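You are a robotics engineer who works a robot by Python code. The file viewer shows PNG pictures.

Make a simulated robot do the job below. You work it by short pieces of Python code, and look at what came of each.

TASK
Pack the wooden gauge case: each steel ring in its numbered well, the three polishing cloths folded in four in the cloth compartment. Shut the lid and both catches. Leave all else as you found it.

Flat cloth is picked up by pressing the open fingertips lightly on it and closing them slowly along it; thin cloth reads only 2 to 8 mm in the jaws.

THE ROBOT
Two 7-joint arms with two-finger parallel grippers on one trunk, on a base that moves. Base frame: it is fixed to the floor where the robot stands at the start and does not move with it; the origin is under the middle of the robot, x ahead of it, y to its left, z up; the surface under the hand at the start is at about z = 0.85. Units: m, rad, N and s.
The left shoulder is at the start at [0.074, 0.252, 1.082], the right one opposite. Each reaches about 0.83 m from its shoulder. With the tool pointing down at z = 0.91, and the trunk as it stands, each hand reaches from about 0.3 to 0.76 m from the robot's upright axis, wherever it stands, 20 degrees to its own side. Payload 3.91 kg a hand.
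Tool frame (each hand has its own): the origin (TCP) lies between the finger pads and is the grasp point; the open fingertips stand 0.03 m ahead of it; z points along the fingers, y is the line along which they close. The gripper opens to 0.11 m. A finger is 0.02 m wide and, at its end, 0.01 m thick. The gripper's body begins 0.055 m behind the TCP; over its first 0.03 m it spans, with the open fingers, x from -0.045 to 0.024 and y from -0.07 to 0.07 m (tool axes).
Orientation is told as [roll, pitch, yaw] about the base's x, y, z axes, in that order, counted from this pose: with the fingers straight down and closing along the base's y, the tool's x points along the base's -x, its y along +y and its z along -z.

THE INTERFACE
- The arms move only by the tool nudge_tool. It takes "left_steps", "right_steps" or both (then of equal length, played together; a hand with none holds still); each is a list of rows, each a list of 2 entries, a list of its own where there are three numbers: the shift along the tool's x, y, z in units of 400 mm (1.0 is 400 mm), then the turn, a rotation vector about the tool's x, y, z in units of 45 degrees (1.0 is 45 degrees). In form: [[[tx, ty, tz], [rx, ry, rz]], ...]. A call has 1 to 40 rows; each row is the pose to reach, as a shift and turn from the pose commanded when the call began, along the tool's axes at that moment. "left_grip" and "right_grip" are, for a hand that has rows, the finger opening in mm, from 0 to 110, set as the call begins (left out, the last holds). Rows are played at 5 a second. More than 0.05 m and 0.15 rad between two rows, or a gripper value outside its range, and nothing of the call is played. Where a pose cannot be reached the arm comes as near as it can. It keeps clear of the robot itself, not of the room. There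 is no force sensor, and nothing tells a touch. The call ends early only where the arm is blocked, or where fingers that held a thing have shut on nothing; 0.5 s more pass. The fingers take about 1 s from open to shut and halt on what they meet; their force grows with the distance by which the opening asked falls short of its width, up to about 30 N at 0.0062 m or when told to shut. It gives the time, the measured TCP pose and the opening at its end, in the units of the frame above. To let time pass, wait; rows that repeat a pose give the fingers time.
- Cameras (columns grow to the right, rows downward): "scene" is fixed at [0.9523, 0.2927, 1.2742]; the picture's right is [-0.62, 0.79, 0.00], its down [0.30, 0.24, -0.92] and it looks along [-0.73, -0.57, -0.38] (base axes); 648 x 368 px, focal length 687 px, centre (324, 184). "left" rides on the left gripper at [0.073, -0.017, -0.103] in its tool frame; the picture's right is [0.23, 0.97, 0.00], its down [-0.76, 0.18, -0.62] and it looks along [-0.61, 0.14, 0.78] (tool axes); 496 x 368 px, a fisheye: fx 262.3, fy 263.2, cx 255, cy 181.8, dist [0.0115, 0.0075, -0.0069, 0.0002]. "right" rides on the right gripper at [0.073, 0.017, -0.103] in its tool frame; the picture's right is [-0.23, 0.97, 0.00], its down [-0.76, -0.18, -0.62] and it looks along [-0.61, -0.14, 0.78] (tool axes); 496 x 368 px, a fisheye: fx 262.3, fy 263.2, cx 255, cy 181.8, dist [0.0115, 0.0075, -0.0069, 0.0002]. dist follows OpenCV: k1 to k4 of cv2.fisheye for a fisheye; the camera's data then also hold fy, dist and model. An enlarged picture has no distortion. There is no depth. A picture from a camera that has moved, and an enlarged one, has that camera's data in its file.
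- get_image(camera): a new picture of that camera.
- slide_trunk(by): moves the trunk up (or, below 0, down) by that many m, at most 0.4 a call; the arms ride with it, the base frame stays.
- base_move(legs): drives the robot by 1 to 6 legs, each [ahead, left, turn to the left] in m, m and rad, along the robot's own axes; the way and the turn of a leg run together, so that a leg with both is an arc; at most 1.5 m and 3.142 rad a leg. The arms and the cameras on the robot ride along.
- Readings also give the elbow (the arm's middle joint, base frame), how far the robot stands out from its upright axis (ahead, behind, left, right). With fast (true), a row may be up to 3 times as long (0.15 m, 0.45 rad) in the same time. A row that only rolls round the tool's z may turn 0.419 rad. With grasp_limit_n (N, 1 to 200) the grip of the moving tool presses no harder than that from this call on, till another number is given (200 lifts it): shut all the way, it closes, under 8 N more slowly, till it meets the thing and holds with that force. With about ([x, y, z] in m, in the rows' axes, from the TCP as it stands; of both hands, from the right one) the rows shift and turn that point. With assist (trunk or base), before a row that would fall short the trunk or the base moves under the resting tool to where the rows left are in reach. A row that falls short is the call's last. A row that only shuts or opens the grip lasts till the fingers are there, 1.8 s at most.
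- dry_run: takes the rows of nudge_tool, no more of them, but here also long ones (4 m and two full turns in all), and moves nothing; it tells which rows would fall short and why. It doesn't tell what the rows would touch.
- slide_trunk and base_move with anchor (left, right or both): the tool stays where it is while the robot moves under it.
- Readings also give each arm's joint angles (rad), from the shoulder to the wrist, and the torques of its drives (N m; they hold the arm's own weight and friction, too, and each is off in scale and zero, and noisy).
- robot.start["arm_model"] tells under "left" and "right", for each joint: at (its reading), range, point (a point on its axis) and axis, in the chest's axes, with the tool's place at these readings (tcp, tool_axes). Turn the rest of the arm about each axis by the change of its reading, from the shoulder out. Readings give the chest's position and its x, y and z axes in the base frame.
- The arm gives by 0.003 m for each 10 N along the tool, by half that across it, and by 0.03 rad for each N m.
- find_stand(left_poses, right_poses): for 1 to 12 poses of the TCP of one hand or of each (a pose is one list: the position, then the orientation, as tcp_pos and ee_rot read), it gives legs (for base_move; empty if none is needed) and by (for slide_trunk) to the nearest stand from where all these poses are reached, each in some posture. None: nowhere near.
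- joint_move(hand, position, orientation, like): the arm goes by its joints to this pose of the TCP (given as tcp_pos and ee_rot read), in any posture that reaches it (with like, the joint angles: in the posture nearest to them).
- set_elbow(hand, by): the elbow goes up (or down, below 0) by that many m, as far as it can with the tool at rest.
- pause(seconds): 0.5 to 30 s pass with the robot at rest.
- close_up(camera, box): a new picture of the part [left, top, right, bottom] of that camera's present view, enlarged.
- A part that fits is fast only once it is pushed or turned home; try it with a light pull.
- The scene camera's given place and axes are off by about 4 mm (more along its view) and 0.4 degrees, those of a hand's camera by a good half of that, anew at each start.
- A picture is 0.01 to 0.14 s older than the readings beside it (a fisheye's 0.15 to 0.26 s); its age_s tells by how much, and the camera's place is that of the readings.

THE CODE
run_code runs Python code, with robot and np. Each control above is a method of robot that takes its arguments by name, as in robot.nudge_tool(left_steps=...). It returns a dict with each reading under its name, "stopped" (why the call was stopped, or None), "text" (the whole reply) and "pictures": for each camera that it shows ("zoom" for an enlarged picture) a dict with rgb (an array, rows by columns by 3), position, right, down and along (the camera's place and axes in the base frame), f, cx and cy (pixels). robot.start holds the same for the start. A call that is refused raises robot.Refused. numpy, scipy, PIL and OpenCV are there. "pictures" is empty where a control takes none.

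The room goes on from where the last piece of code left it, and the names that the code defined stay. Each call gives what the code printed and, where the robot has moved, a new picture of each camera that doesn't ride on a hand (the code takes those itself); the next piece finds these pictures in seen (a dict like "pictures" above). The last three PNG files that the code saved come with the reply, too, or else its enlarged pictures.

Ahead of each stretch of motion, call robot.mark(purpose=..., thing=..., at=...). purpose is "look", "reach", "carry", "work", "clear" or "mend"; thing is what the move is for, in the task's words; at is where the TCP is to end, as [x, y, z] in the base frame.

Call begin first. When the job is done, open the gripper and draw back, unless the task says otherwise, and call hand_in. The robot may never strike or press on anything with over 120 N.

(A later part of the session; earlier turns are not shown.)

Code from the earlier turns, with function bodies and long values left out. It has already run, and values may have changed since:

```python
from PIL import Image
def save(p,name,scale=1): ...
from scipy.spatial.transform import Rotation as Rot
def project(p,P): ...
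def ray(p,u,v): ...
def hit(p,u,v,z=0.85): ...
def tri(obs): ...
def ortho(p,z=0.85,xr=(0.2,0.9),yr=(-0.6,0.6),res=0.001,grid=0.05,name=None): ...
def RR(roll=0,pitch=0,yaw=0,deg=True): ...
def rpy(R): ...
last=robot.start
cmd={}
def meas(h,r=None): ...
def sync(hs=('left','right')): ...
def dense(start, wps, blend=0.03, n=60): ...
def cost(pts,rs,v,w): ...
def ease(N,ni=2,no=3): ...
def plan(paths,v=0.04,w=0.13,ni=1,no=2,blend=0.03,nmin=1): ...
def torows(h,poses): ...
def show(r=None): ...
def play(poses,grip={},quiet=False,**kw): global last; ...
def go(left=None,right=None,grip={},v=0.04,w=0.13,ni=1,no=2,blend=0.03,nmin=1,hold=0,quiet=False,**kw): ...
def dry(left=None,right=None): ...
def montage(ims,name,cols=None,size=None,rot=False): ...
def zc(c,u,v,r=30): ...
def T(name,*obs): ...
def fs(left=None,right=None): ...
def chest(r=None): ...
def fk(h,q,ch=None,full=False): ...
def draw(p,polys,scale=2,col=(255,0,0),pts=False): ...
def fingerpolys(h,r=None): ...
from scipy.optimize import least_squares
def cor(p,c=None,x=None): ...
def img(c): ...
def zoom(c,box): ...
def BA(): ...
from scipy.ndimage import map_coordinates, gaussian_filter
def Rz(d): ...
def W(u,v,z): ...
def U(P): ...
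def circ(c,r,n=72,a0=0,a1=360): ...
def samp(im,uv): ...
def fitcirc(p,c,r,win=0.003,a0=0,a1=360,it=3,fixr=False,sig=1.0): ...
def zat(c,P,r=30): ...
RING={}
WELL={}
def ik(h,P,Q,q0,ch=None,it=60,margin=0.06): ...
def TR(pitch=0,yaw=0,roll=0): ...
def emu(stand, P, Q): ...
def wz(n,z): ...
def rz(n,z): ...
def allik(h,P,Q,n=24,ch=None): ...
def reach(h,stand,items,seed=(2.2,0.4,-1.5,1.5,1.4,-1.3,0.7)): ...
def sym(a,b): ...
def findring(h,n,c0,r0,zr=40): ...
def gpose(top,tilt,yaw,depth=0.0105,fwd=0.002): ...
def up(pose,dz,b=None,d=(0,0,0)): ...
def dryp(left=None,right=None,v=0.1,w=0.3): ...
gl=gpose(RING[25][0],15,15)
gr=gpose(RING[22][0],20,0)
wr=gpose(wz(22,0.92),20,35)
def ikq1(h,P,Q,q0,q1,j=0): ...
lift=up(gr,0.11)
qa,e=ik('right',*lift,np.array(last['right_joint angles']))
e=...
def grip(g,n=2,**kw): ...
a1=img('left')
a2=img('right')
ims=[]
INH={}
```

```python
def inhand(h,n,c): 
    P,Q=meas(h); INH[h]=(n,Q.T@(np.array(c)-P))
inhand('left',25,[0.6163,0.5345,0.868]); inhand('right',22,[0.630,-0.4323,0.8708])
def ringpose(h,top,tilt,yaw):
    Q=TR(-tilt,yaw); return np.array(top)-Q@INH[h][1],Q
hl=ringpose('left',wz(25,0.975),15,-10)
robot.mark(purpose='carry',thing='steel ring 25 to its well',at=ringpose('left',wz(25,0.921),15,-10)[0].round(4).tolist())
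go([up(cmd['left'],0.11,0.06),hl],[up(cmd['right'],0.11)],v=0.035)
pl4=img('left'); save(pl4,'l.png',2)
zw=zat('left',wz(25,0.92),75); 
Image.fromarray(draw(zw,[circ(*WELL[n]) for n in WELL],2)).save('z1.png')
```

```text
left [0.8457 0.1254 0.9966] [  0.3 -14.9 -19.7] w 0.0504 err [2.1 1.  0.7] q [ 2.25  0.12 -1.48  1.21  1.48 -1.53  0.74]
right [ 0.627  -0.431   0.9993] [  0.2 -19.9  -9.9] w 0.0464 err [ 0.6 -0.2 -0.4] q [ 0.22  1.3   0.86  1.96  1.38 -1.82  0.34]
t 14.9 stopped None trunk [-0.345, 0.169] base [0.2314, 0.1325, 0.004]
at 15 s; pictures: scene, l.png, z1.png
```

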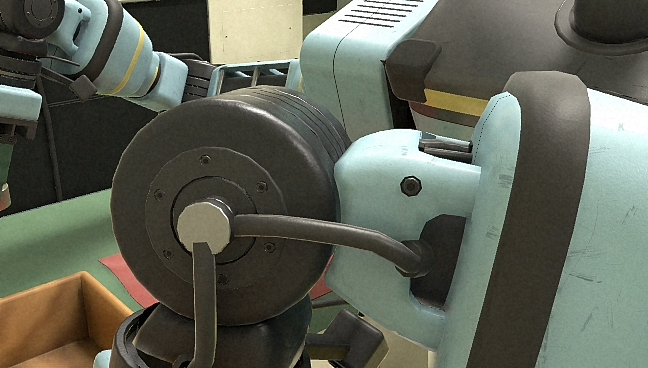

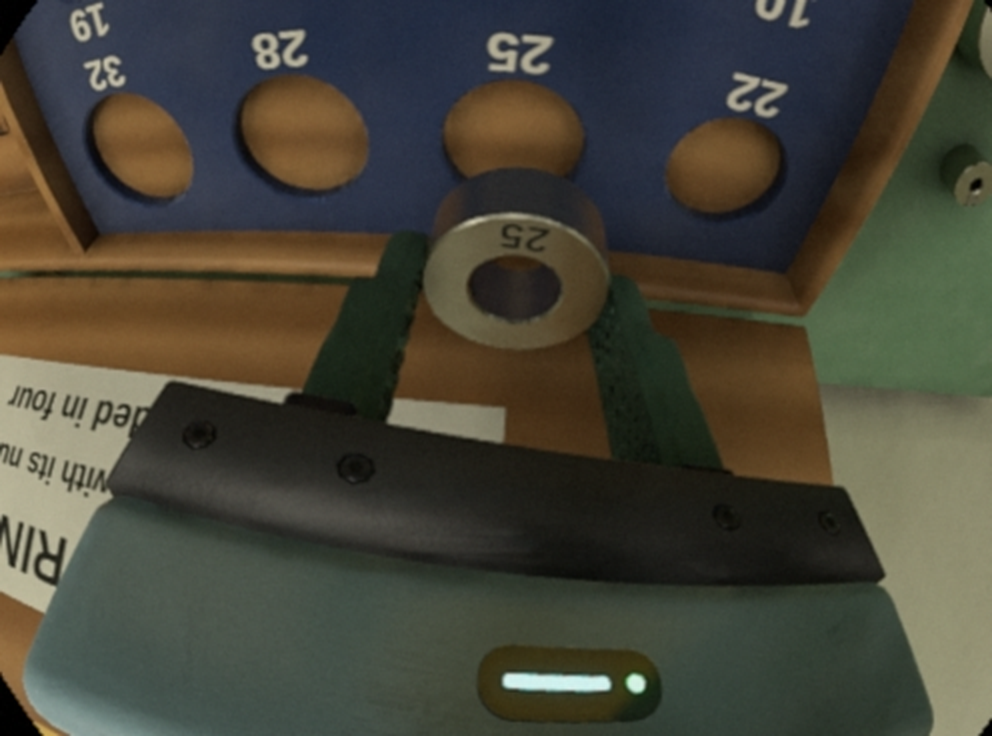

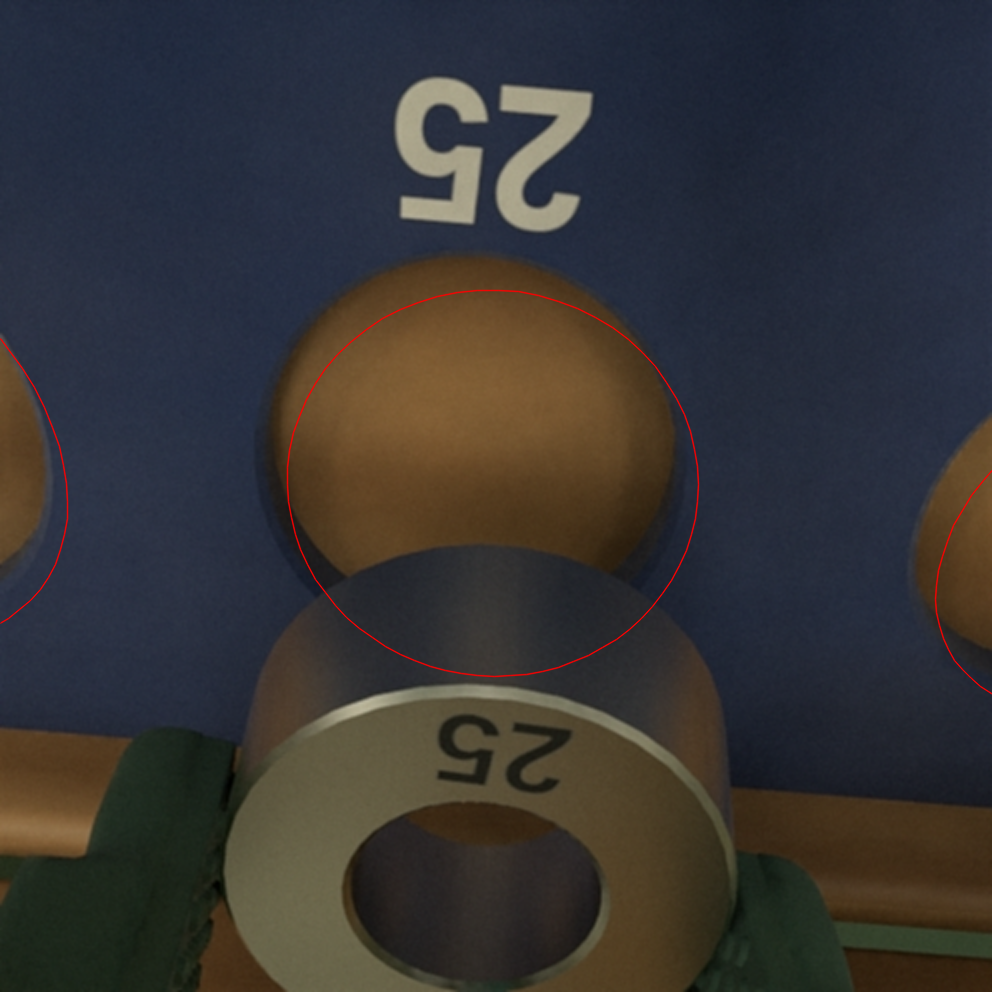

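```python
WU={n:U(WELL[n][0]) for n in WELL}; WR={n:WELL[n][1] for n in WELL}
def welledges(p,c,r,win,half=75):
    im=gaussian_filter(p['rgb'].astype(float),(1,1,0)); im=np.log(im+8); br=(im[...,0]-im[...,2])[...,None].repeat(3,-1)
    d0=np.array(p['position'])-c; a=np.arctan2(d0[1],d0[0])
    t=a+np.radians(np.linspace(-half,half,50)); e=np.stack([np.cos(t),np.sin(t),0*t],1); d=np.linspace(-win,win,121)
    P=c+e[:,None,:]*(r+d)[None,:,None]; uv=project(p,P); S=samp(br,uv)[...,0]; g=-np.gradient(S,axis=1)
    j=g.argmax(1); k=np.arange(len(t)); H,Wd=p['rgb'].shape[:2]
    ok=(j>2)&(j<118)&(S[:,0]-S[:,-1]>0.5)&(S[:,-1]<-0.15)&(uv[k,j,0]>2)&(uv[k,j,1]>2)&(uv[k,j,0]<Wd-2)&(uv[k,j,1]<H-2)
    return uv[k,j][ok]
def fitwells(h,ns,x0=(0,0,0,0),name='z1.png',zr=42):
    pics={n:zat(h,W(*(WU[n]+np.array(x0[:3]))),zr) for n in ns}; x=np.array(x0,float); c0=np.mean([WU[n] for n in ns],0)
    cen=lambda n,x:W(*(c0+Rz(np.degrees(x[3]))@(WU[n]-c0)+x[:3]))
    for win in (0.009,0.005,0.003):
        E={n:welledges(pics[n],cen(n,x),WR[n],win) for n in ns}
        D={n:np.array([ray(pics[n],*q) for q in E[n]]) for n in ns if len(E[n])>4}
        def f(x):
            r=[]
            for n in D:
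                c=cen(n,x); o=pics[n]['position']; X=o+D[n]*((c[2]-o[2])/D[n][:,2])[:,None]; r+=list(np.hypot(*(X-c)[:,:2].T)-WR[n])
            return np.array(r+[x[3]*0.02])
        o=least_squares(f,x,loss='cauchy',f_scale=0.0003,x_scale=0.001); x=o.x
    print('wells shift uvz mm',np.round(x[:3]*1000,1),'yaw',round(np.degrees(x[3]),2),'res',round(np.median(np.abs(o.fun))*1000,2),{n:len(E[n]) for n in E})
    out={n:cen(n,x) for n in WU}
    if name: montage([draw(pics[n],[circ(out[n],WR[n])],1) for n in ns],name,size=400)
    return out,x
def fitheld(h,n,od,name='z2.png',extra=[]):
    P,Q=meas(h); c=P+Q@INH[h][1]; p=zat(h,c,66); r=od/2
    im=gaussian_filter(p['rgb'].astype(float),(1,1,0)); t=np.radians(np.linspace(0,360,120,endpoint=False)); e=np.stack([np.cos(t),np.sin(t),0*t],1)
    x=np.concatenate([c,[0,0]])
    for win in (0.003,0.0018,0.0012):
        Rr=Rot.from_rotvec([x[3],x[4],0]).as_matrix(); D=[];RS=[]
        for rr in (r-0.0004,n/2000+0.0004):
            d=np.linspace(-win,win,41); Pp=x[:3]+(e@Rr.T)[:,None,:]*(rr+d)[None,:,None]; uv=project(p,Pp)
            g=np.linalg.norm(np.gradient(samp(im,uv),axis=1),axis=-1); j=g.argmax(1); D+=[ray(p,*q) for q in uv[np.arange(120),j]]; RS+=[rr]*120
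        D=np.array(D); RS=np.array(RS); o_=p['position']
        def f(x):
            nn=Rot.from_rotvec([x[3],x[4],0]).apply([0,0,1]); X=o_+D*(((x[:3]-o_)@nn)/(D@nn))[:,None]
            return np.linalg.norm(X-x[:3],axis=1)-RS
        x=least_squares(f,x,loss='cauchy',f_scale=0.0004,x_scale=[.001]*3+[.02]*2).x
    Rr=Rot.from_rotvec([x[3],x[4],0]).as_matrix()
    print('held: moved mm',np.round((x[:3]-c)*1000,1),'tilt deg',np.round(np.degrees(x[3:]),1),'in tool',np.round(Q.T@(x[:3]-P)*1000,1))
    if name: Image.fromarray(draw(p,[x[:3]+circ([0,0,0],r)@Rr.T,x[:3]+circ([0,0,0],n/2000)@Rr.T,x[:3]+circ([0,0,-0.021],r)@Rr.T]+extra,1.5)).save(name)
    return x
WL,xl=fitwells('left',[32,28,25,22],(-0.004,-0.002,0,0)); x=fitheld('left',25,0.0508)
```

```text
wells shift uvz mm [-2.1 -3.1 -2.9] yaw 0.01 res 0.06 {32: 50, 28: 50, 25: 50, 22: 50}
held: moved mm [-0.9 -0.3  0.5] tilt deg [ 0.5 -1.4] in tool [ 3.  -0.  20.3]
at 15 s; pictures: z1.png, z2.png
```

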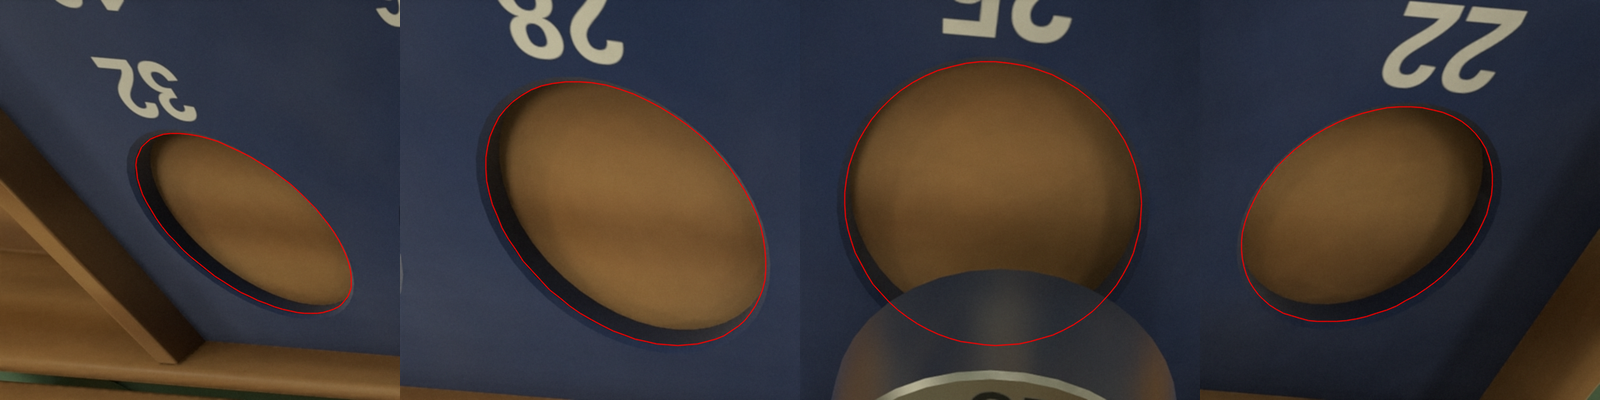

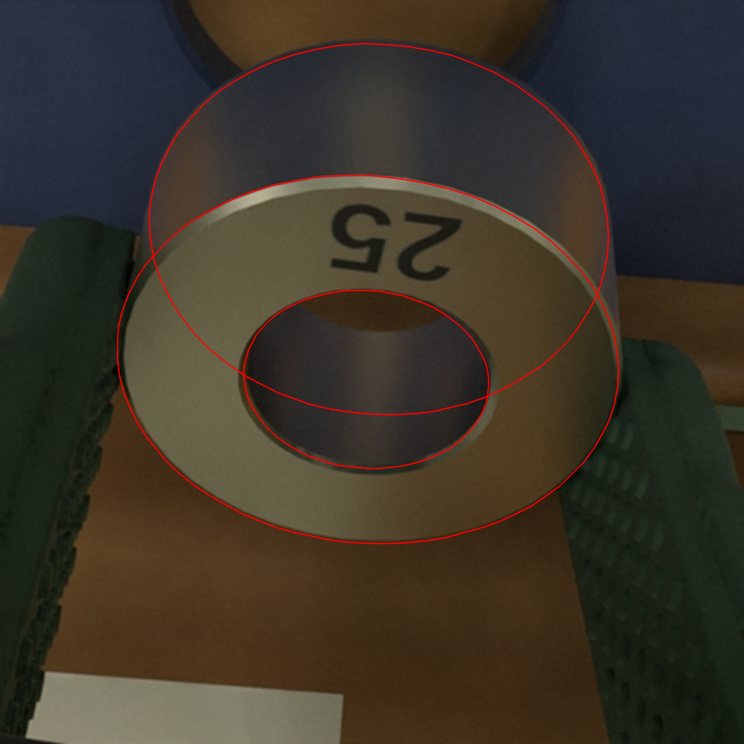

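```python
def seatpose(h,x,well,H=0.022,above=0.0005):
    Rr=Rot.from_rotvec([x[3],x[4],0]).as_matrix(); b=x[:3]+Rr@[0,0,-H*0.5]
    d=np.array([well[0]-b[0],well[1]-b[1],well[2]-0.006+H+above-x[2]])
    print('delta mm',np.round(d*1000,1)); return cmd[h][0]+d,cmd[h][1]
def seatpath(h,t): return [up(t,0.03,0.012),t]
def slowend(paths,tail=(0.006,0.003,0.001,0.0),v=0.02,**kw):
    # ends with a few short vertical rows
    po=plan({h:p[:-1]+[up(p[-1],tail[0]+0.005)] for h,p in paths.items()},v=v,ni=1,no=1)
    for h in po: po[h]+=[up(paths[h][-1],d) for d in tail]
    return play(po,**kw)
t=seatpose('left',x,WL[25]); slowend({'left':seatpath('left',t)})
x2=fitheld('left',25,0.0508,name=None); WL2,xl2=fitwells('left',[32,28,22],xl,name=None)
print('ring-well mm',np.round((x2[:3]-WL2[25])*1000,1))
z=zat('left',WL[25],75); Image.fromarray(draw(z,[circ(WL2[25],WR[25],a0=100,a1=240)],2)).save('z1.png')
```

```text
delta mm [ -4.   -3.7 -55.7]
left [0.8421 0.1214 0.9407] [  0.3 -14.9 -19.7] w 0.0504 err [2.5 0.7 0.5] q [ 2.18  0.13 -1.54  1.26  1.44 -1.44  0.78]
right [ 0.6271 -0.4311  0.9993] [  0.2 -19.9  -9.9] w 0.0464 err [ 0.7 -0.3 -0.4] q [ 0.22  1.3   0.86  1.96  1.38 -1.82  0.34]
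t 16.9 stopped None trunk [-0.345, 0.169] base [0.2314, 0.1325, 0.004]
held: moved mm [-1.8  0.4  1.4] tilt deg [ 0.1 -0.8] in tool [ 3.8  0.3 19.1]
wells shift uvz mm [-2.  -4.  -2.9] yaw 0.01 res 0.1 {32: 48, 28: 50, 22: 46}
ring-well mm [-0.6  1.1 17.1]
at 17 s; pictures: scene, z1.png
```

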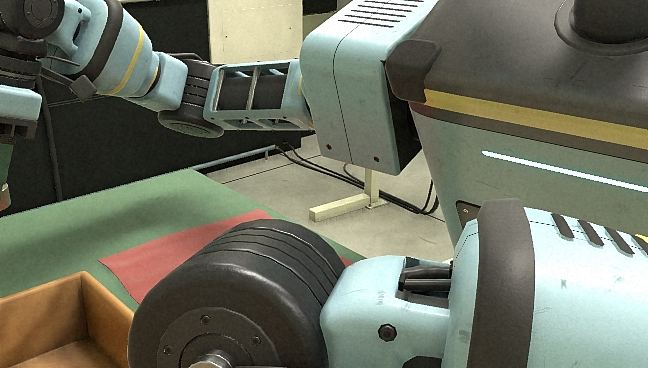

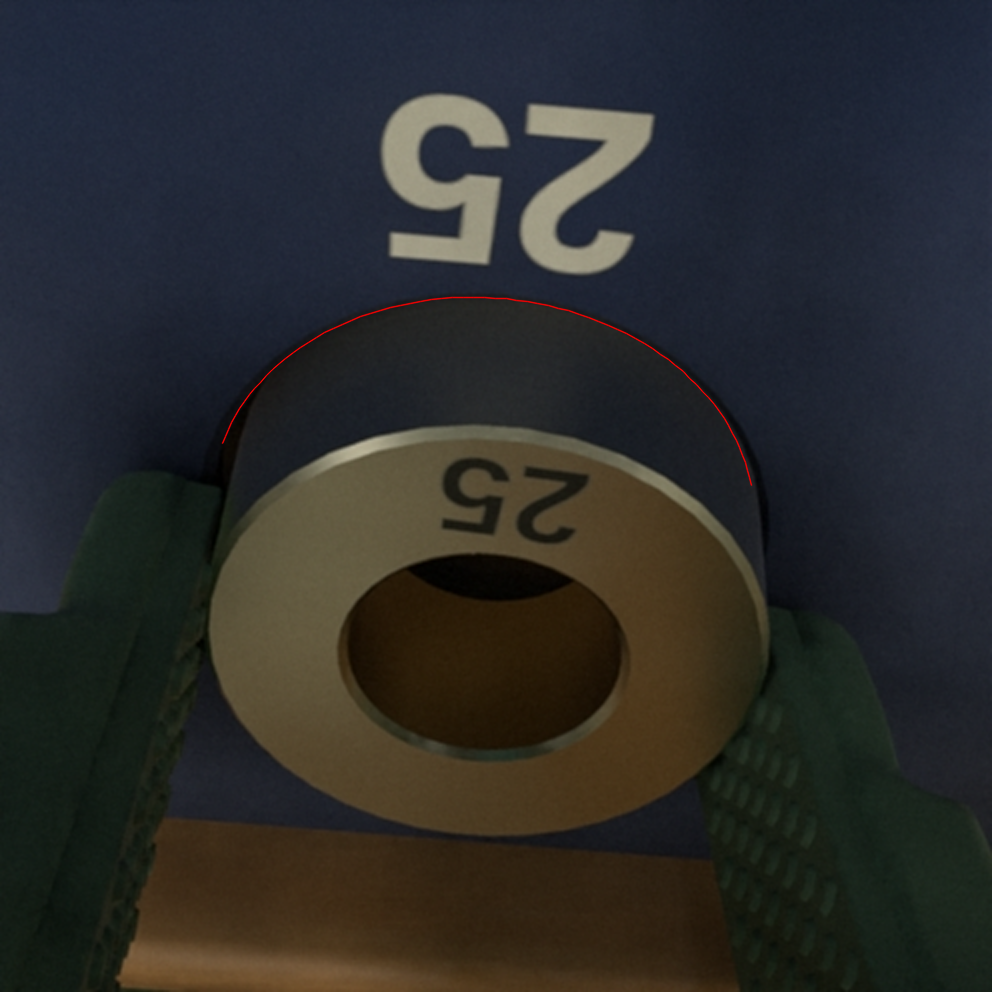

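```python
robot.mark(purpose='clear',thing='steel ring 25',at=(cmd['left'][0]+[0,0,0.06]).round(4).tolist())
grip({'left':60},n=1,quiet=True)
x3=fitheld('left',25,0.0508,name=None); print('ring-well after release',np.round((x3[:3]-WL2[25])*1000,1))
gl=gpose(RING[16][0],15,10)
robot.mark(purpose='reach',thing='steel ring 16',at=gl[0].round(4).tolist())
go([up(cmd['left'],0.065,0.04),up(gl,0.11,0.06),up(gl,0.05)])
p,c,r,ri=findring('left',16,*RING[16],zr=45); Image.fromarray(draw(p,[circ(c,r),circ(c,ri)],1.4)).save('z1.png')
hr=ringpose('right',WL[22]+[0,0,0.08],20,35)
qa=np.array(last['right_joint angles']); q=np.array((2.2,0.1,-1.5,1.2,1.4,-1.3,0.7))
for q1 in (2.1,2.3,2.5):
    q,e=ikq1('right',*hr,q,q1); tr=[fk('right',qa+(q-qa)*t) for t in np.linspace(0,1,9)]
    print(np.round(q,2),round(e,4),'z',np.round([t[0][2] for t in tr],3),'u',np.round([U(t[0])[0] for t in tr],2))
```

```text
held: moved mm [-1.6  0.2 -0.4] tilt deg [-0.3 -1.1] in tool [ 4.   0.1 21. ]
ring-well after release [-0.9  1.5 14.2]
left [0.7196 0.5168 0.9389] [  0.3 -14.9   0.1] w 0.0604 err [-0.6  0.2  0.8] q [ 2.14  1.29 -1.48  2.02  1.45 -1.49  0.73]
right [ 0.6269 -0.4313  0.9997] [  0.2 -19.9  -9.9] w 0.0464 err [ 0.5 -0.5  0. ] q [ 0.22  1.3   0.86  1.96  1.38 -1.82  0.33]
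t 21.5 stopped None trunk [-0.345, 0.169] base [0.2314, 0.1325, 0.004]
16 c [0.7218 0.5161 0.867 ] OD 37.1 ID 15.8 dc [-0.1 -0.2  0. ] e 0.25
[ 2.1  -0.05 -1.19  1.08  1.16 -1.62  0.62] 0.0 z [1.    0.933 0.876 0.844 0.843 0.87  0.912 0.957 1.003] u [0.69 0.71 0.75 0.79 0.83 0.84 0.84 0.82 0.81]
[ 2.3  -0.01 -1.55  1.08  1.51 -1.4   0.67] 0.0 z [1.    0.932 0.88  0.859 0.869 0.9   0.934 0.965 1.003] u [0.69 0.72 0.76 0.8  0.82 0.83 0.82 0.8  0.81]
[ 2.5  -0.04 -1.91  1.08  1.87 -1.18  0.64] 0.0 z [1.    0.928 0.882 0.872 0.893 0.923 0.945 0.962 1.003] u [0.69 0.72 0.76 0.8  0.81 0.8  0.77 0.77 0.81]
at 21 s; pictures: scene, z1.png
```

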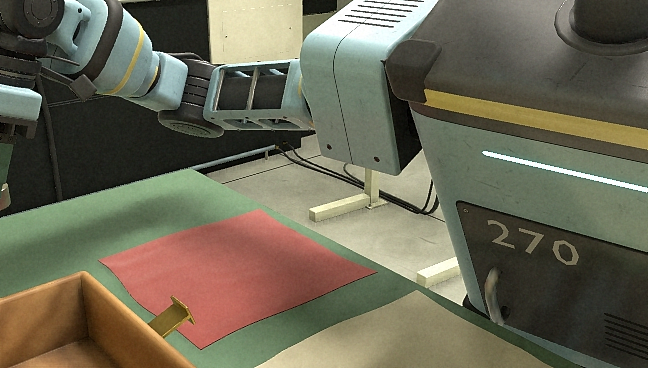

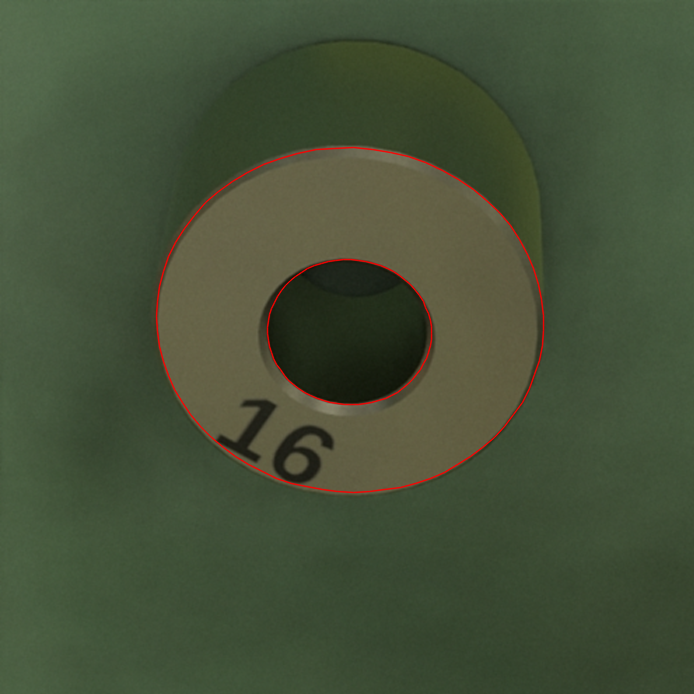

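```python
p,c,r,ri=findring('left',16,c+[0,0,-0.0018],0.019,zr=45); RING[16]=(c,0.0193); gl=gpose(c,15,10,depth=0.0095)
sb=(W(0.64,0.02,1.04),TR(-20,25)); q,e=ikq1('right',*sb,np.array((2.2,1.0,-1.3,2.3,1.6,-1.6,1.0)),2.35)
tr=[fk('right',qa+(q-qa)*t) for t in np.linspace(0,1,9)]; zmin=min(t[0][2] for t in tr); print(np.round(q,2),e,zmin)
def jmove(h,pose,like):
    global last
    last=robot.joint_move(hand=h,position=[float(a) for a in pose[0]],orientation=[float(a) for a in rpy(pose[1])],like=[float(a) for a in like]); cmd[h]=pose; show(); return last
assert zmin>0.985
robot.mark(purpose='carry',thing='steel ring 22 to its well',at=(hr[0]-[0,0,0.065]).round(4).tolist())
jmove('right',sb,q)
print(dryp(left=[gl],right=[up(hr,0.01,0.03,(-0.05,-0.06,0)),hr],v=0.04))
```

```text
16 c [0.723  0.5163 0.8652] OD 37.6 ID 16.0 dc [-0.1 -0.2  0. ] e 0.25
[ 2.35  1.05 -1.3   2.36  1.69 -1.65  1.07] 1.4341622955585588e-10 0.992386411143142
left [0.7197 0.5167 0.9385] [  0.3 -14.8   0.1] w 0.0604 err [-0.5  0.1  0.4] q [ 2.14  1.29 -1.47  2.02  1.46 -1.49  0.73]
right [ 0.6343 -0.0911  1.0398] [  0.2 -19.9  15. ] w 0.0464 err [ 0.6  0.3 -0.2] q [ 2.3   1.04 -1.25  2.36  1.68 -1.67  1.07]
t 26.6 stopped None trunk [-0.345, 0.169] base [0.2314, 0.1325, 0.004]
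every row is in reach
at 27 s; pictures: scene, 138_zoom.png
```

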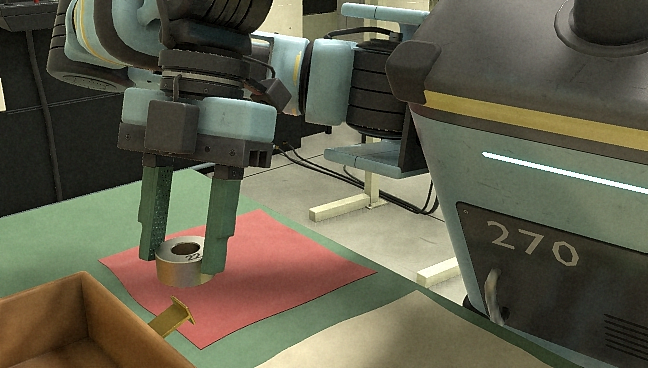

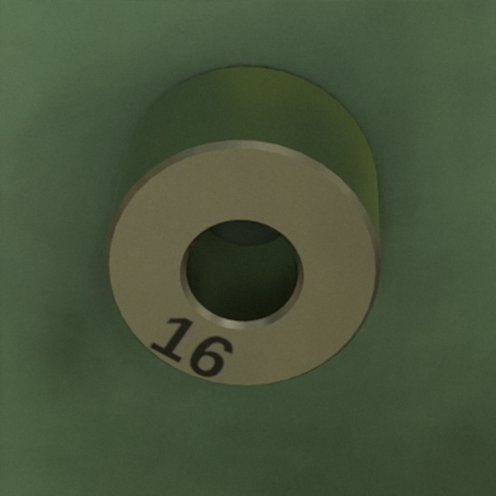

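```python
pr5=img('right')
hr=ringpose('right',WL[22]+[0,0,0.073],20,35)
go([gl],[hr],v=0.035)
WRr,xr=fitwells('right',[28,25,13,10,22][4:]+[10],xl*[1,1,1,0],zr=45); x=fitheld('right',22,0.0468)
save(img('right'),'r.png',2)
```

```text
left [0.7168 0.5165 0.8877] [  0.3 -14.8   0. ] w 0.0604 err [-0.5  0.2  0.4] q [ 2.08  1.3  -1.57  2.03  1.37 -1.36  0.75]
right [0.8551 0.2015 0.9958] [  0.3 -20.1  24.8] w 0.0464 err [ 0.1 -0.2 -0.2] q [ 2.21 -0.01 -1.42  1.09  1.38 -1.47  0.67]
t 29.7 stopped None trunk [-0.345, 0.169] base [0.2314, 0.1325, 0.004]
wells shift uvz mm [-2.8 -1.7  1.2] yaw 0.0 res 0.03 {22: 50, 10: 0}
held: moved mm [-1.2  0.7  0.1] tilt deg [ 1.  -1.5] in tool [ 3.5  0.2 18.7]
at 30 s; pictures: scene, z1.png, z2.png, r.png
```

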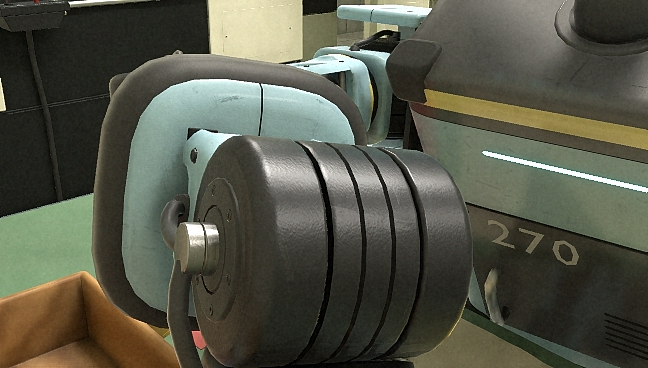

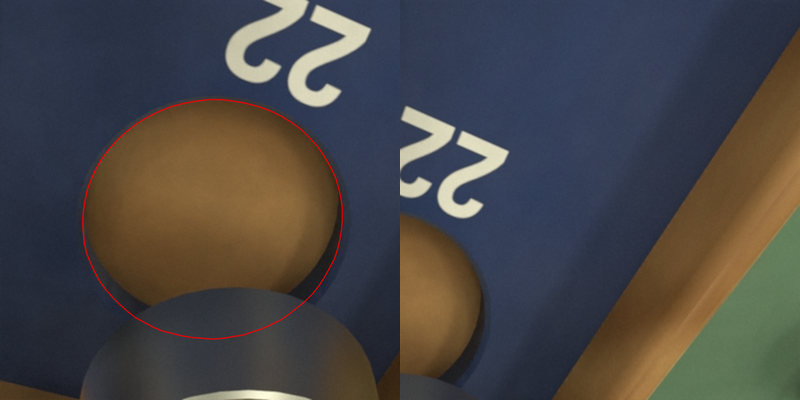

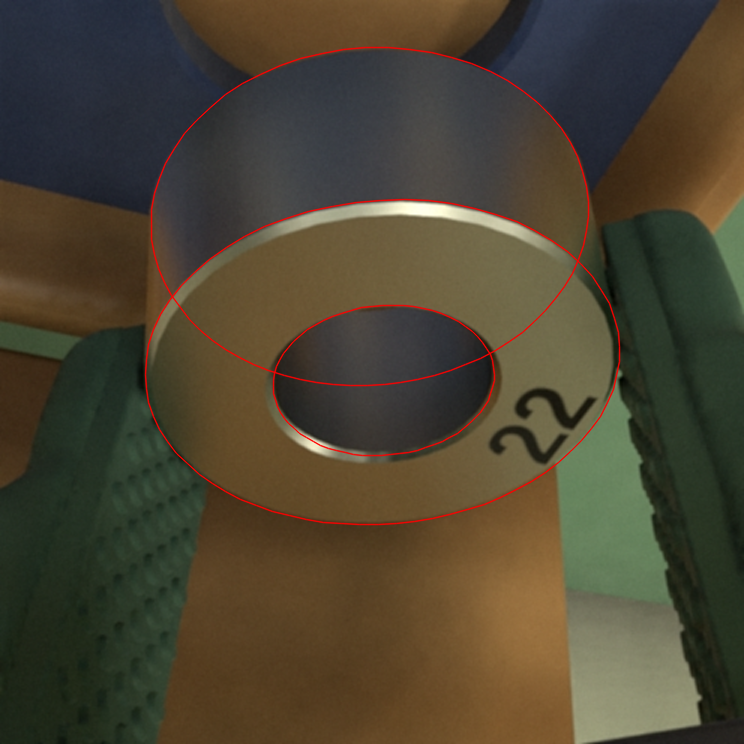

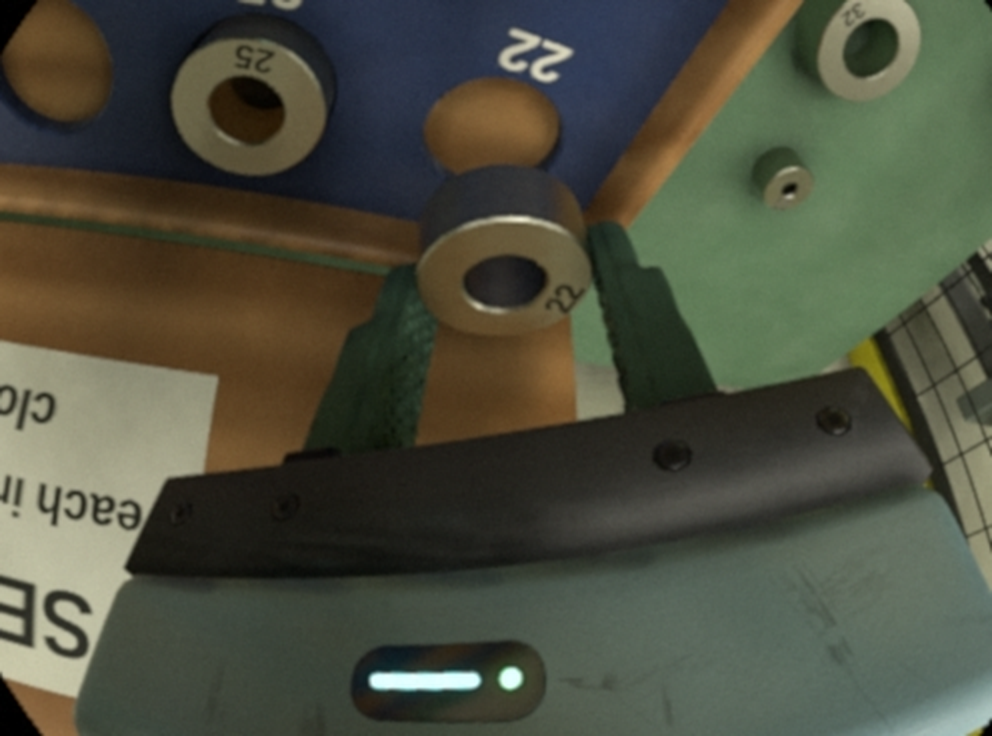

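```python
WRr,xr=fitwells('right',[28,22],xr,zr=45,name=None)
p,c,r,ri=findring('left',16,*RING[16],zr=55); P,Q=meas('left'); print('in tool',np.round((c-P)@Q*1000,1))
t=seatpose('right',x,WRr[22],H=0.021)
po=plan({'right':[up(t,0.03,0.012),up(t,0.011)]},v=0.02,ni=1,no=1); po['right']+=[up(t,d) for d in (0.006,0.003,0.001,0)]
po['left']=[cmd['left']]*len(po['right'])
play(po,grip={'left':0})
x2=fitheld('right',22,0.0468,name=None); print('ring-well mm',np.round((x2[:3]-WRr[22])*1000,1))
z=zat('right',WRr[22],75); Image.fromarray(draw(z,[circ(WRr[22],WR[22],a0=130,a1=280)],1.5)).save('z1.png')
inhand('left',16,c); x=fitheld('left',16,last['left_gripper_width']+0.0004)
```

```text
wells shift uvz mm [-3.2 -2.   2.3] yaw 0.01 res 0.06 {28: 50, 22: 50}
16 c [0.7262 0.516  0.8652] OD 38.4 ID 16.2 dc [-0.8 -0.2  0. ] e 0.12
in tool [-3.3 -0.6 24.2]
delta mm [ -0.1   0.5 -52.2]
left [0.7169 0.5164 0.8877] [  0.3 -14.8   0.1] w 0.0376 err [-0.4  0.1  0.4] q [ 2.08  1.3  -1.57  2.03  1.37 -1.36  0.75]
right [0.8552 0.2021 0.9438] [  0.3 -20.1  24.7] w 0.0464 err [ 0.3 -0.1  0. ] q [ 2.13  0.   -1.48  1.12  1.33 -1.39  0.7 ]
t 31.6 stopped None trunk [-0.345, 0.169] base [0.2314, 0.1325, 0.004]
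held: moved mm [-1.4  0.5  0.2] tilt deg [ 1.1 -1.9] in tool [ 3.7  0.1 18.6]
ring-well mm [-0.2 -0.2 15.8]
held: moved mm [-2.7  0.6  2.1] tilt deg [ 0.1 -2.1] in tool [-1.1  0.1 21.4]
at 32 s; pictures: scene, z1.png, z2.png
```

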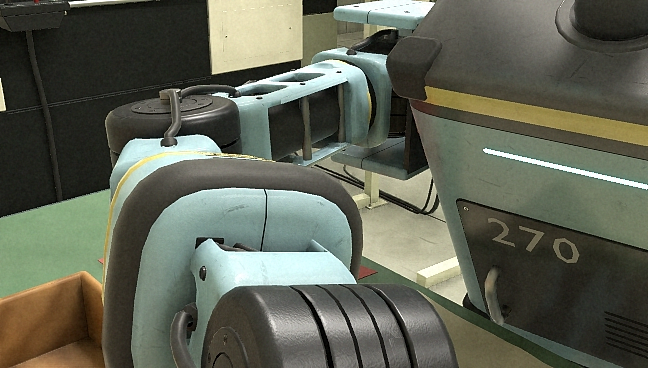

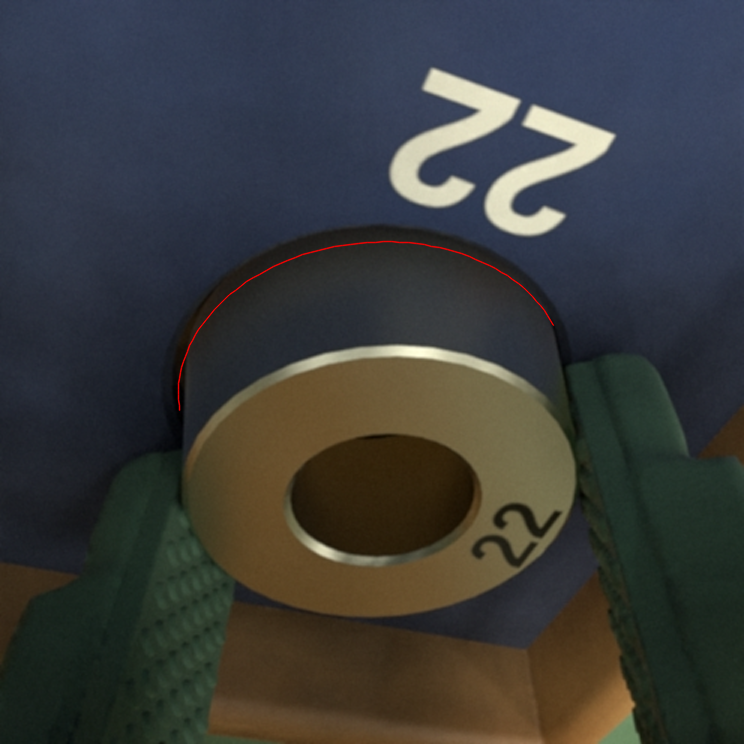

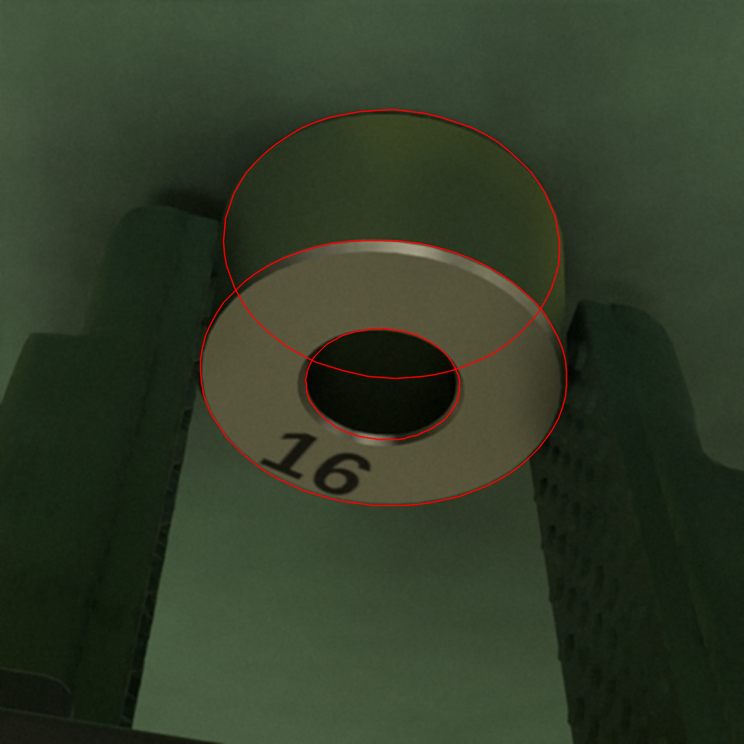

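```python
P,Q=meas('left'); INH['left']=(16,Q.T@(x[:3]+[0.001,0,-0.001]-P))
robot.mark(purpose='clear',thing='steel ring 22',at=(cmd['right'][0]+[0,0,0.06]).round(4).tolist())
grip({'right':55},n=1,quiet=True)
x3=fitheld('right',22,0.0468,name=None); print('ring-well after release',np.round((x3[:3]-WRr[22])*1000,1))
z=zat('right',WRr[22],75); save(z,'z3.png',1.5)
gr=gpose(RING[13][0],15,0); hl=ringpose('left',WL[16]+[0,0,0.071],15,-10)
Lp=[up(cmd['left'],0.11,0.06),hl]; Rp=[up(cmd['right'],0.06,0.04,(-0.005,-0.003,0)),up(gr,0.12,0.06),up(gr,0.055)]
print(dryp(Lp,Rp,v=0.04))
robot.mark(purpose='carry',thing='steel ring 16 to its well',at=(hl[0]-[0,0,0.055]).round(4).tolist())
go(Lp,Rp,v=0.04)
WL,xl=fitwells('left',[19,16,13,10],xl); x=fitheld('left',16,0.0384)
```

```text
held: moved mm [-1.3  0.8 -1.3] tilt deg [ 0.2 -1.4] in tool [ 4.   0.3 20. ]
ring-well after release [-0.1 -0.1 14.5]
every row is in reach
left [0.729  0.06   0.9957] [  0.1 -15.  -19.5] w 0.0376 err [ 2.5  0.5 -0.7] q [ 2.29  0.07 -1.48  1.56  1.5  -1.57  1.15]
right [ 0.6979 -0.3545  0.9435] [  0.2 -14.9 -10.1] w 0.0552 err [ 0.1  0.2 -0.6] q [ 2.03  1.5  -1.35  1.93  1.47 -1.49  0.61]
t 36.5 stopped None trunk [-0.345, 0.169] base [0.2314, 0.1325, 0.004]
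wells shift uvz mm [-1.3 -4.4 -1.8] yaw -0.02 res 0.06 {19: 50, 16: 50, 13: 50, 10: 50}
held: moved mm [-0.4  0.3  0.2] tilt deg [-0.2 -1.8] in tool [-1.4  0.2 22.3]
at 36 s; pictures: scene, z3.png, z1.png, z2.png
```

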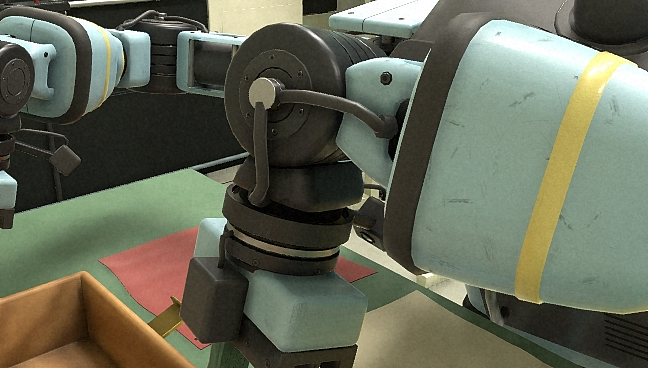

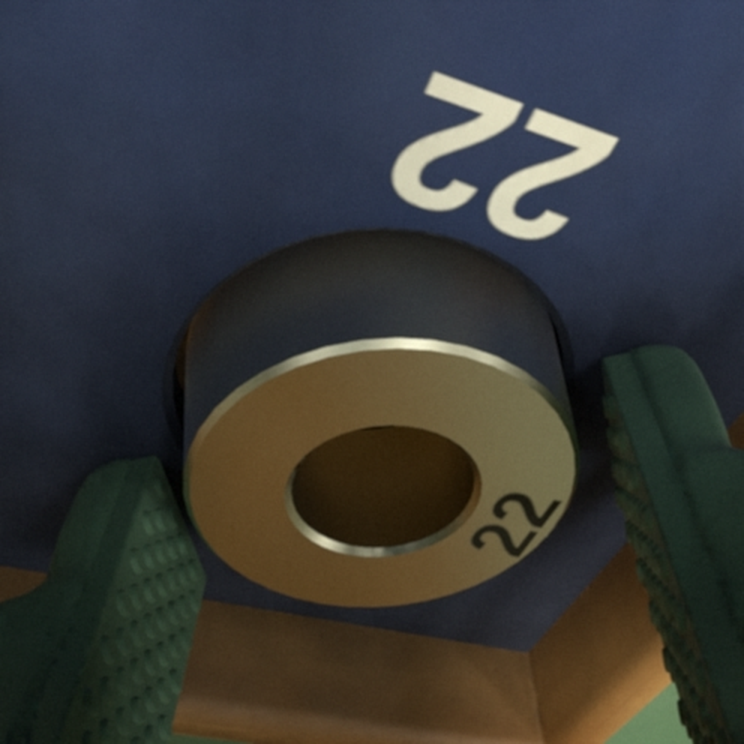

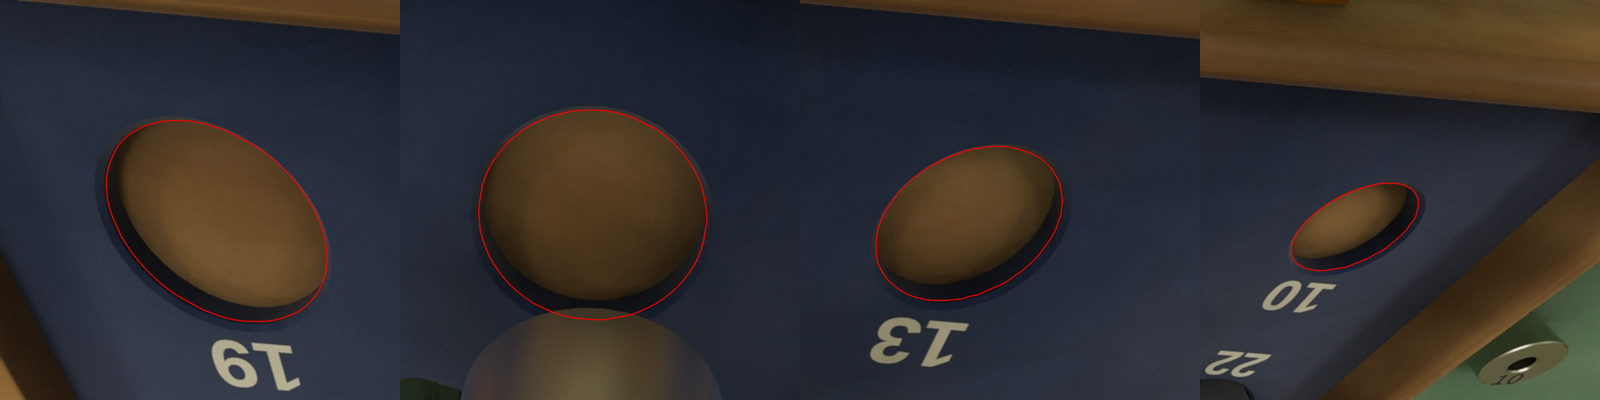

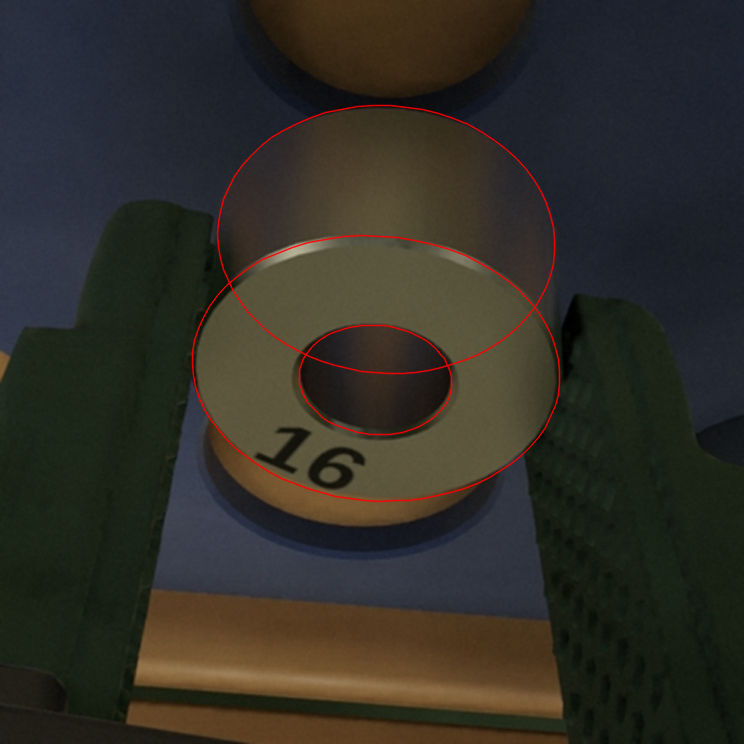

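```python
def ringfit(h,n,c,od,name=None):
    # ring lying on the bench: uses the same fit as for a held ring
    keep=INH.get(h); p,c,r,ri=findring(h,n,c,od/2,zr=45); inhand(h,n,c); x=fitheld(h,n,od,name=name); INH[h]=keep
    return c,x
c,xx=ringfit('right',13,RING[13][0]+[0,0,0.001],0.0347); print(c,xx)
gr=gpose(c,15,0,depth=0.0095); RING[13]=(c,0.0173)
t=seatpose('left',x,WL[16],H=0.0205)
slowend({'left':seatpath('left',t),'right':[gr]})
def seated(h,n,od,well,name='z1.png'):
    x2=fitheld(h,n,od,name=None); print('ring-well mm',np.round((x2[:3]-well)*1000,1))
    z=zat(h,well+[0,0,0.008],66); save(z,name,1.3); return x2
seated('left',16,0.0384,WL[16])
c,xx=ringfit('right',13,c,0.0347,'z2.png')
```

```text
13 c [ 0.6994 -0.3549  0.869 ] OD 33.2 ID 13.1 dc [-0.6  0.1  0. ] e 0.08
held: moved mm [ 1.6 -0.7 -3.3] tilt deg [ 0.5 -2.8] in tool [16.9 -0.8 76. ]
[ 0.69942908 -0.35490214  0.869     ] [ 0.70098484 -0.3555995   0.86566638  0.00815079 -0.0486189 ]
delta mm [ -1.9  -2.3 -54.3]
left [0.7269 0.0577 0.9412] [  0.  -15.  -19.6] w 0.0376 err [ 2.3  0.5 -0.9] q [ 2.21  0.07 -1.56  1.59  1.43 -1.49  1.19]
right [ 0.6943 -0.3537  0.8913] [  0.3 -15.  -10.2] w 0.0552 err [0.5 0.2 0.2] q [ 1.93  1.52 -1.4   1.95  1.41 -1.35  0.64]
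t 38.5 stopped None trunk [-0.345, 0.169] base [0.2314, 0.1325, 0.004]
held: moved mm [-0.2  0.3 -0.1] tilt deg [-0.9 -3. ] in tool [-1.5  0.3 22.6]
ring-well mm [-0.3  0.  14.5]
13 c [ 0.7021 -0.3562  0.869 ] OD 33.9 ID 13.0 dc [-0.9  0.3  0. ] e 0.05
held: moved mm [-0.5 -0.1 -0.1] tilt deg [ 0.7 -2.3] in tool [-1.6 -1.3 23.6]
at 38 s; pictures: scene, z1.png, z2.png
```

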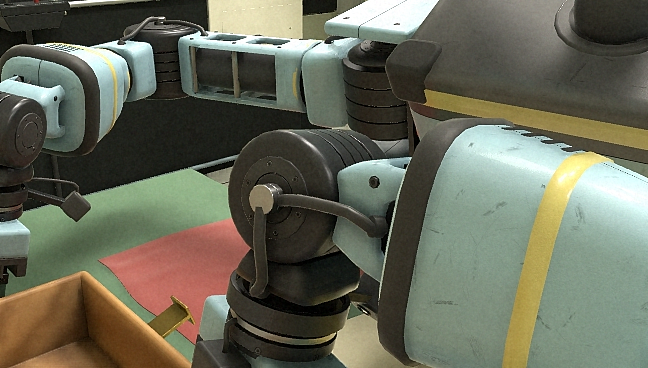

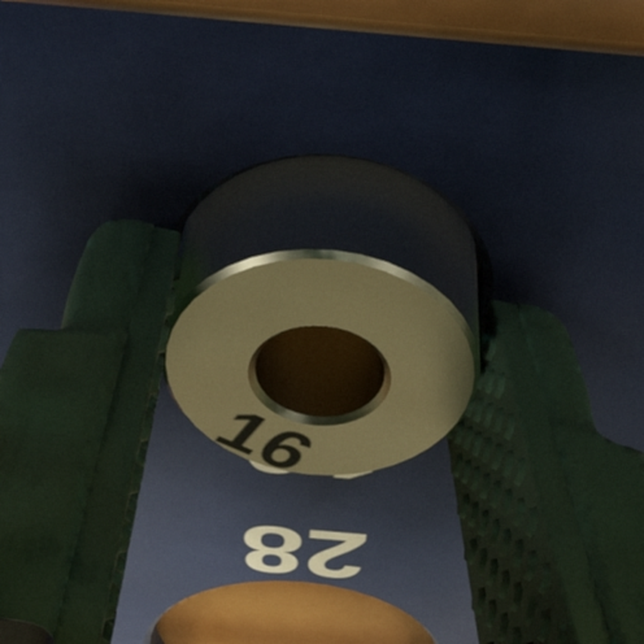

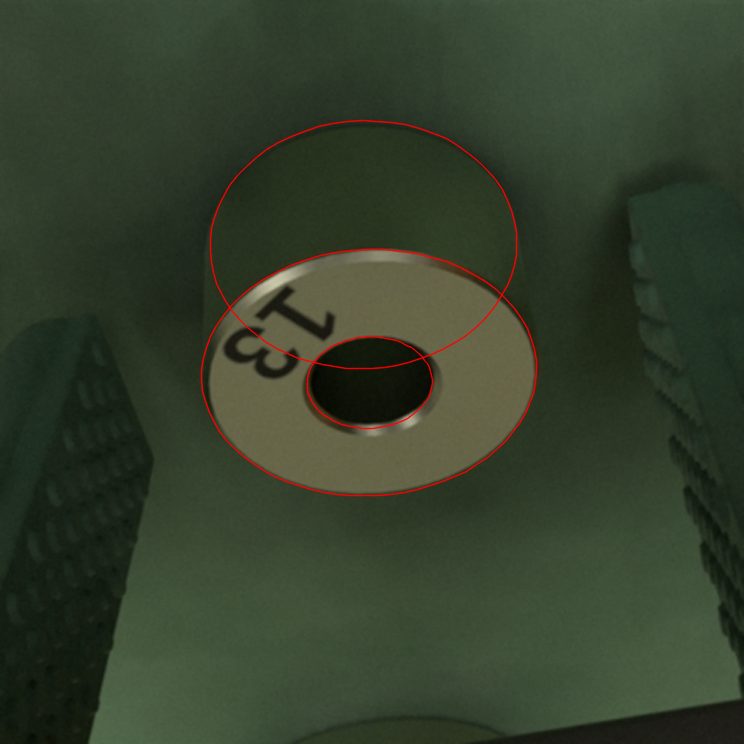

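```python
robot.mark(purpose='reach',thing='steel ring 13',at=(cmd['right'][0]-[0,0,0.0015]).round(4).tolist())
play({'left':[cmd['left']]*4,'right':[up(cmd['right'],-0.0015)]*4},grip={'left':50,'right':0})
seated('left',16,0.0384,WL[16],'z3.png')
inhand('right',13,c); od13=last['right_gripper_width']+0.0008; x=fitheld('right',13,od13,name=None); inhand('right',13,x[:3])
RING[32]=(RING[32][0]+[-0.004,-0.002,0.002],0.0296)
gl=gpose(RING[32][0],25,0); hr=ringpose('right',WRr[13]+[0,0,0.068],15,30)
Lp=[up(cmd['left'],0.06,0.04),up(gl,0.12,0.06),up(gl,0.055)]; Rp=[up(cmd['right'],0.11,0.06),hr]
print(dryp(Lp,Rp,v=0.04))
w32=gpose(WL[32]+[0,0,0.016],25,-30); print(dryp(left=Lp+[gl,up(gl,0.11),up(w32,0.055),w32]))
```

```text
left [0.7269 0.0577 0.9411] [  0.  -15.  -19.6] w 0.0496 err [ 2.3  0.5 -1. ] q [ 2.21  0.07 -1.56  1.59  1.43 -1.49  1.19]
right [ 0.6943 -0.3539  0.8902] [  0.3 -15.  -10.2] w 0.0344 err [0.5 0.  0.6] q [ 1.93  1.52 -1.4   1.95  1.4  -1.35  0.64]
t 39.3 stopped None trunk [-0.345, 0.169] base [0.2314, 0.1325, 0.004]
held: moved mm [-0.1  0.3 -1.6] tilt deg [-0.8 -3.4] in tool [-1.2  0.3 24.1]
ring-well mm [-0.3  0.  12.9]
held: moved mm [ 1.1 -0.  -1.3] tilt deg [ 0.4 -2.2] in tool [-3.  -0.8 24.1]
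every row is in reach
every row is in reach
at 39 s; pictures: scene, z3.png
```

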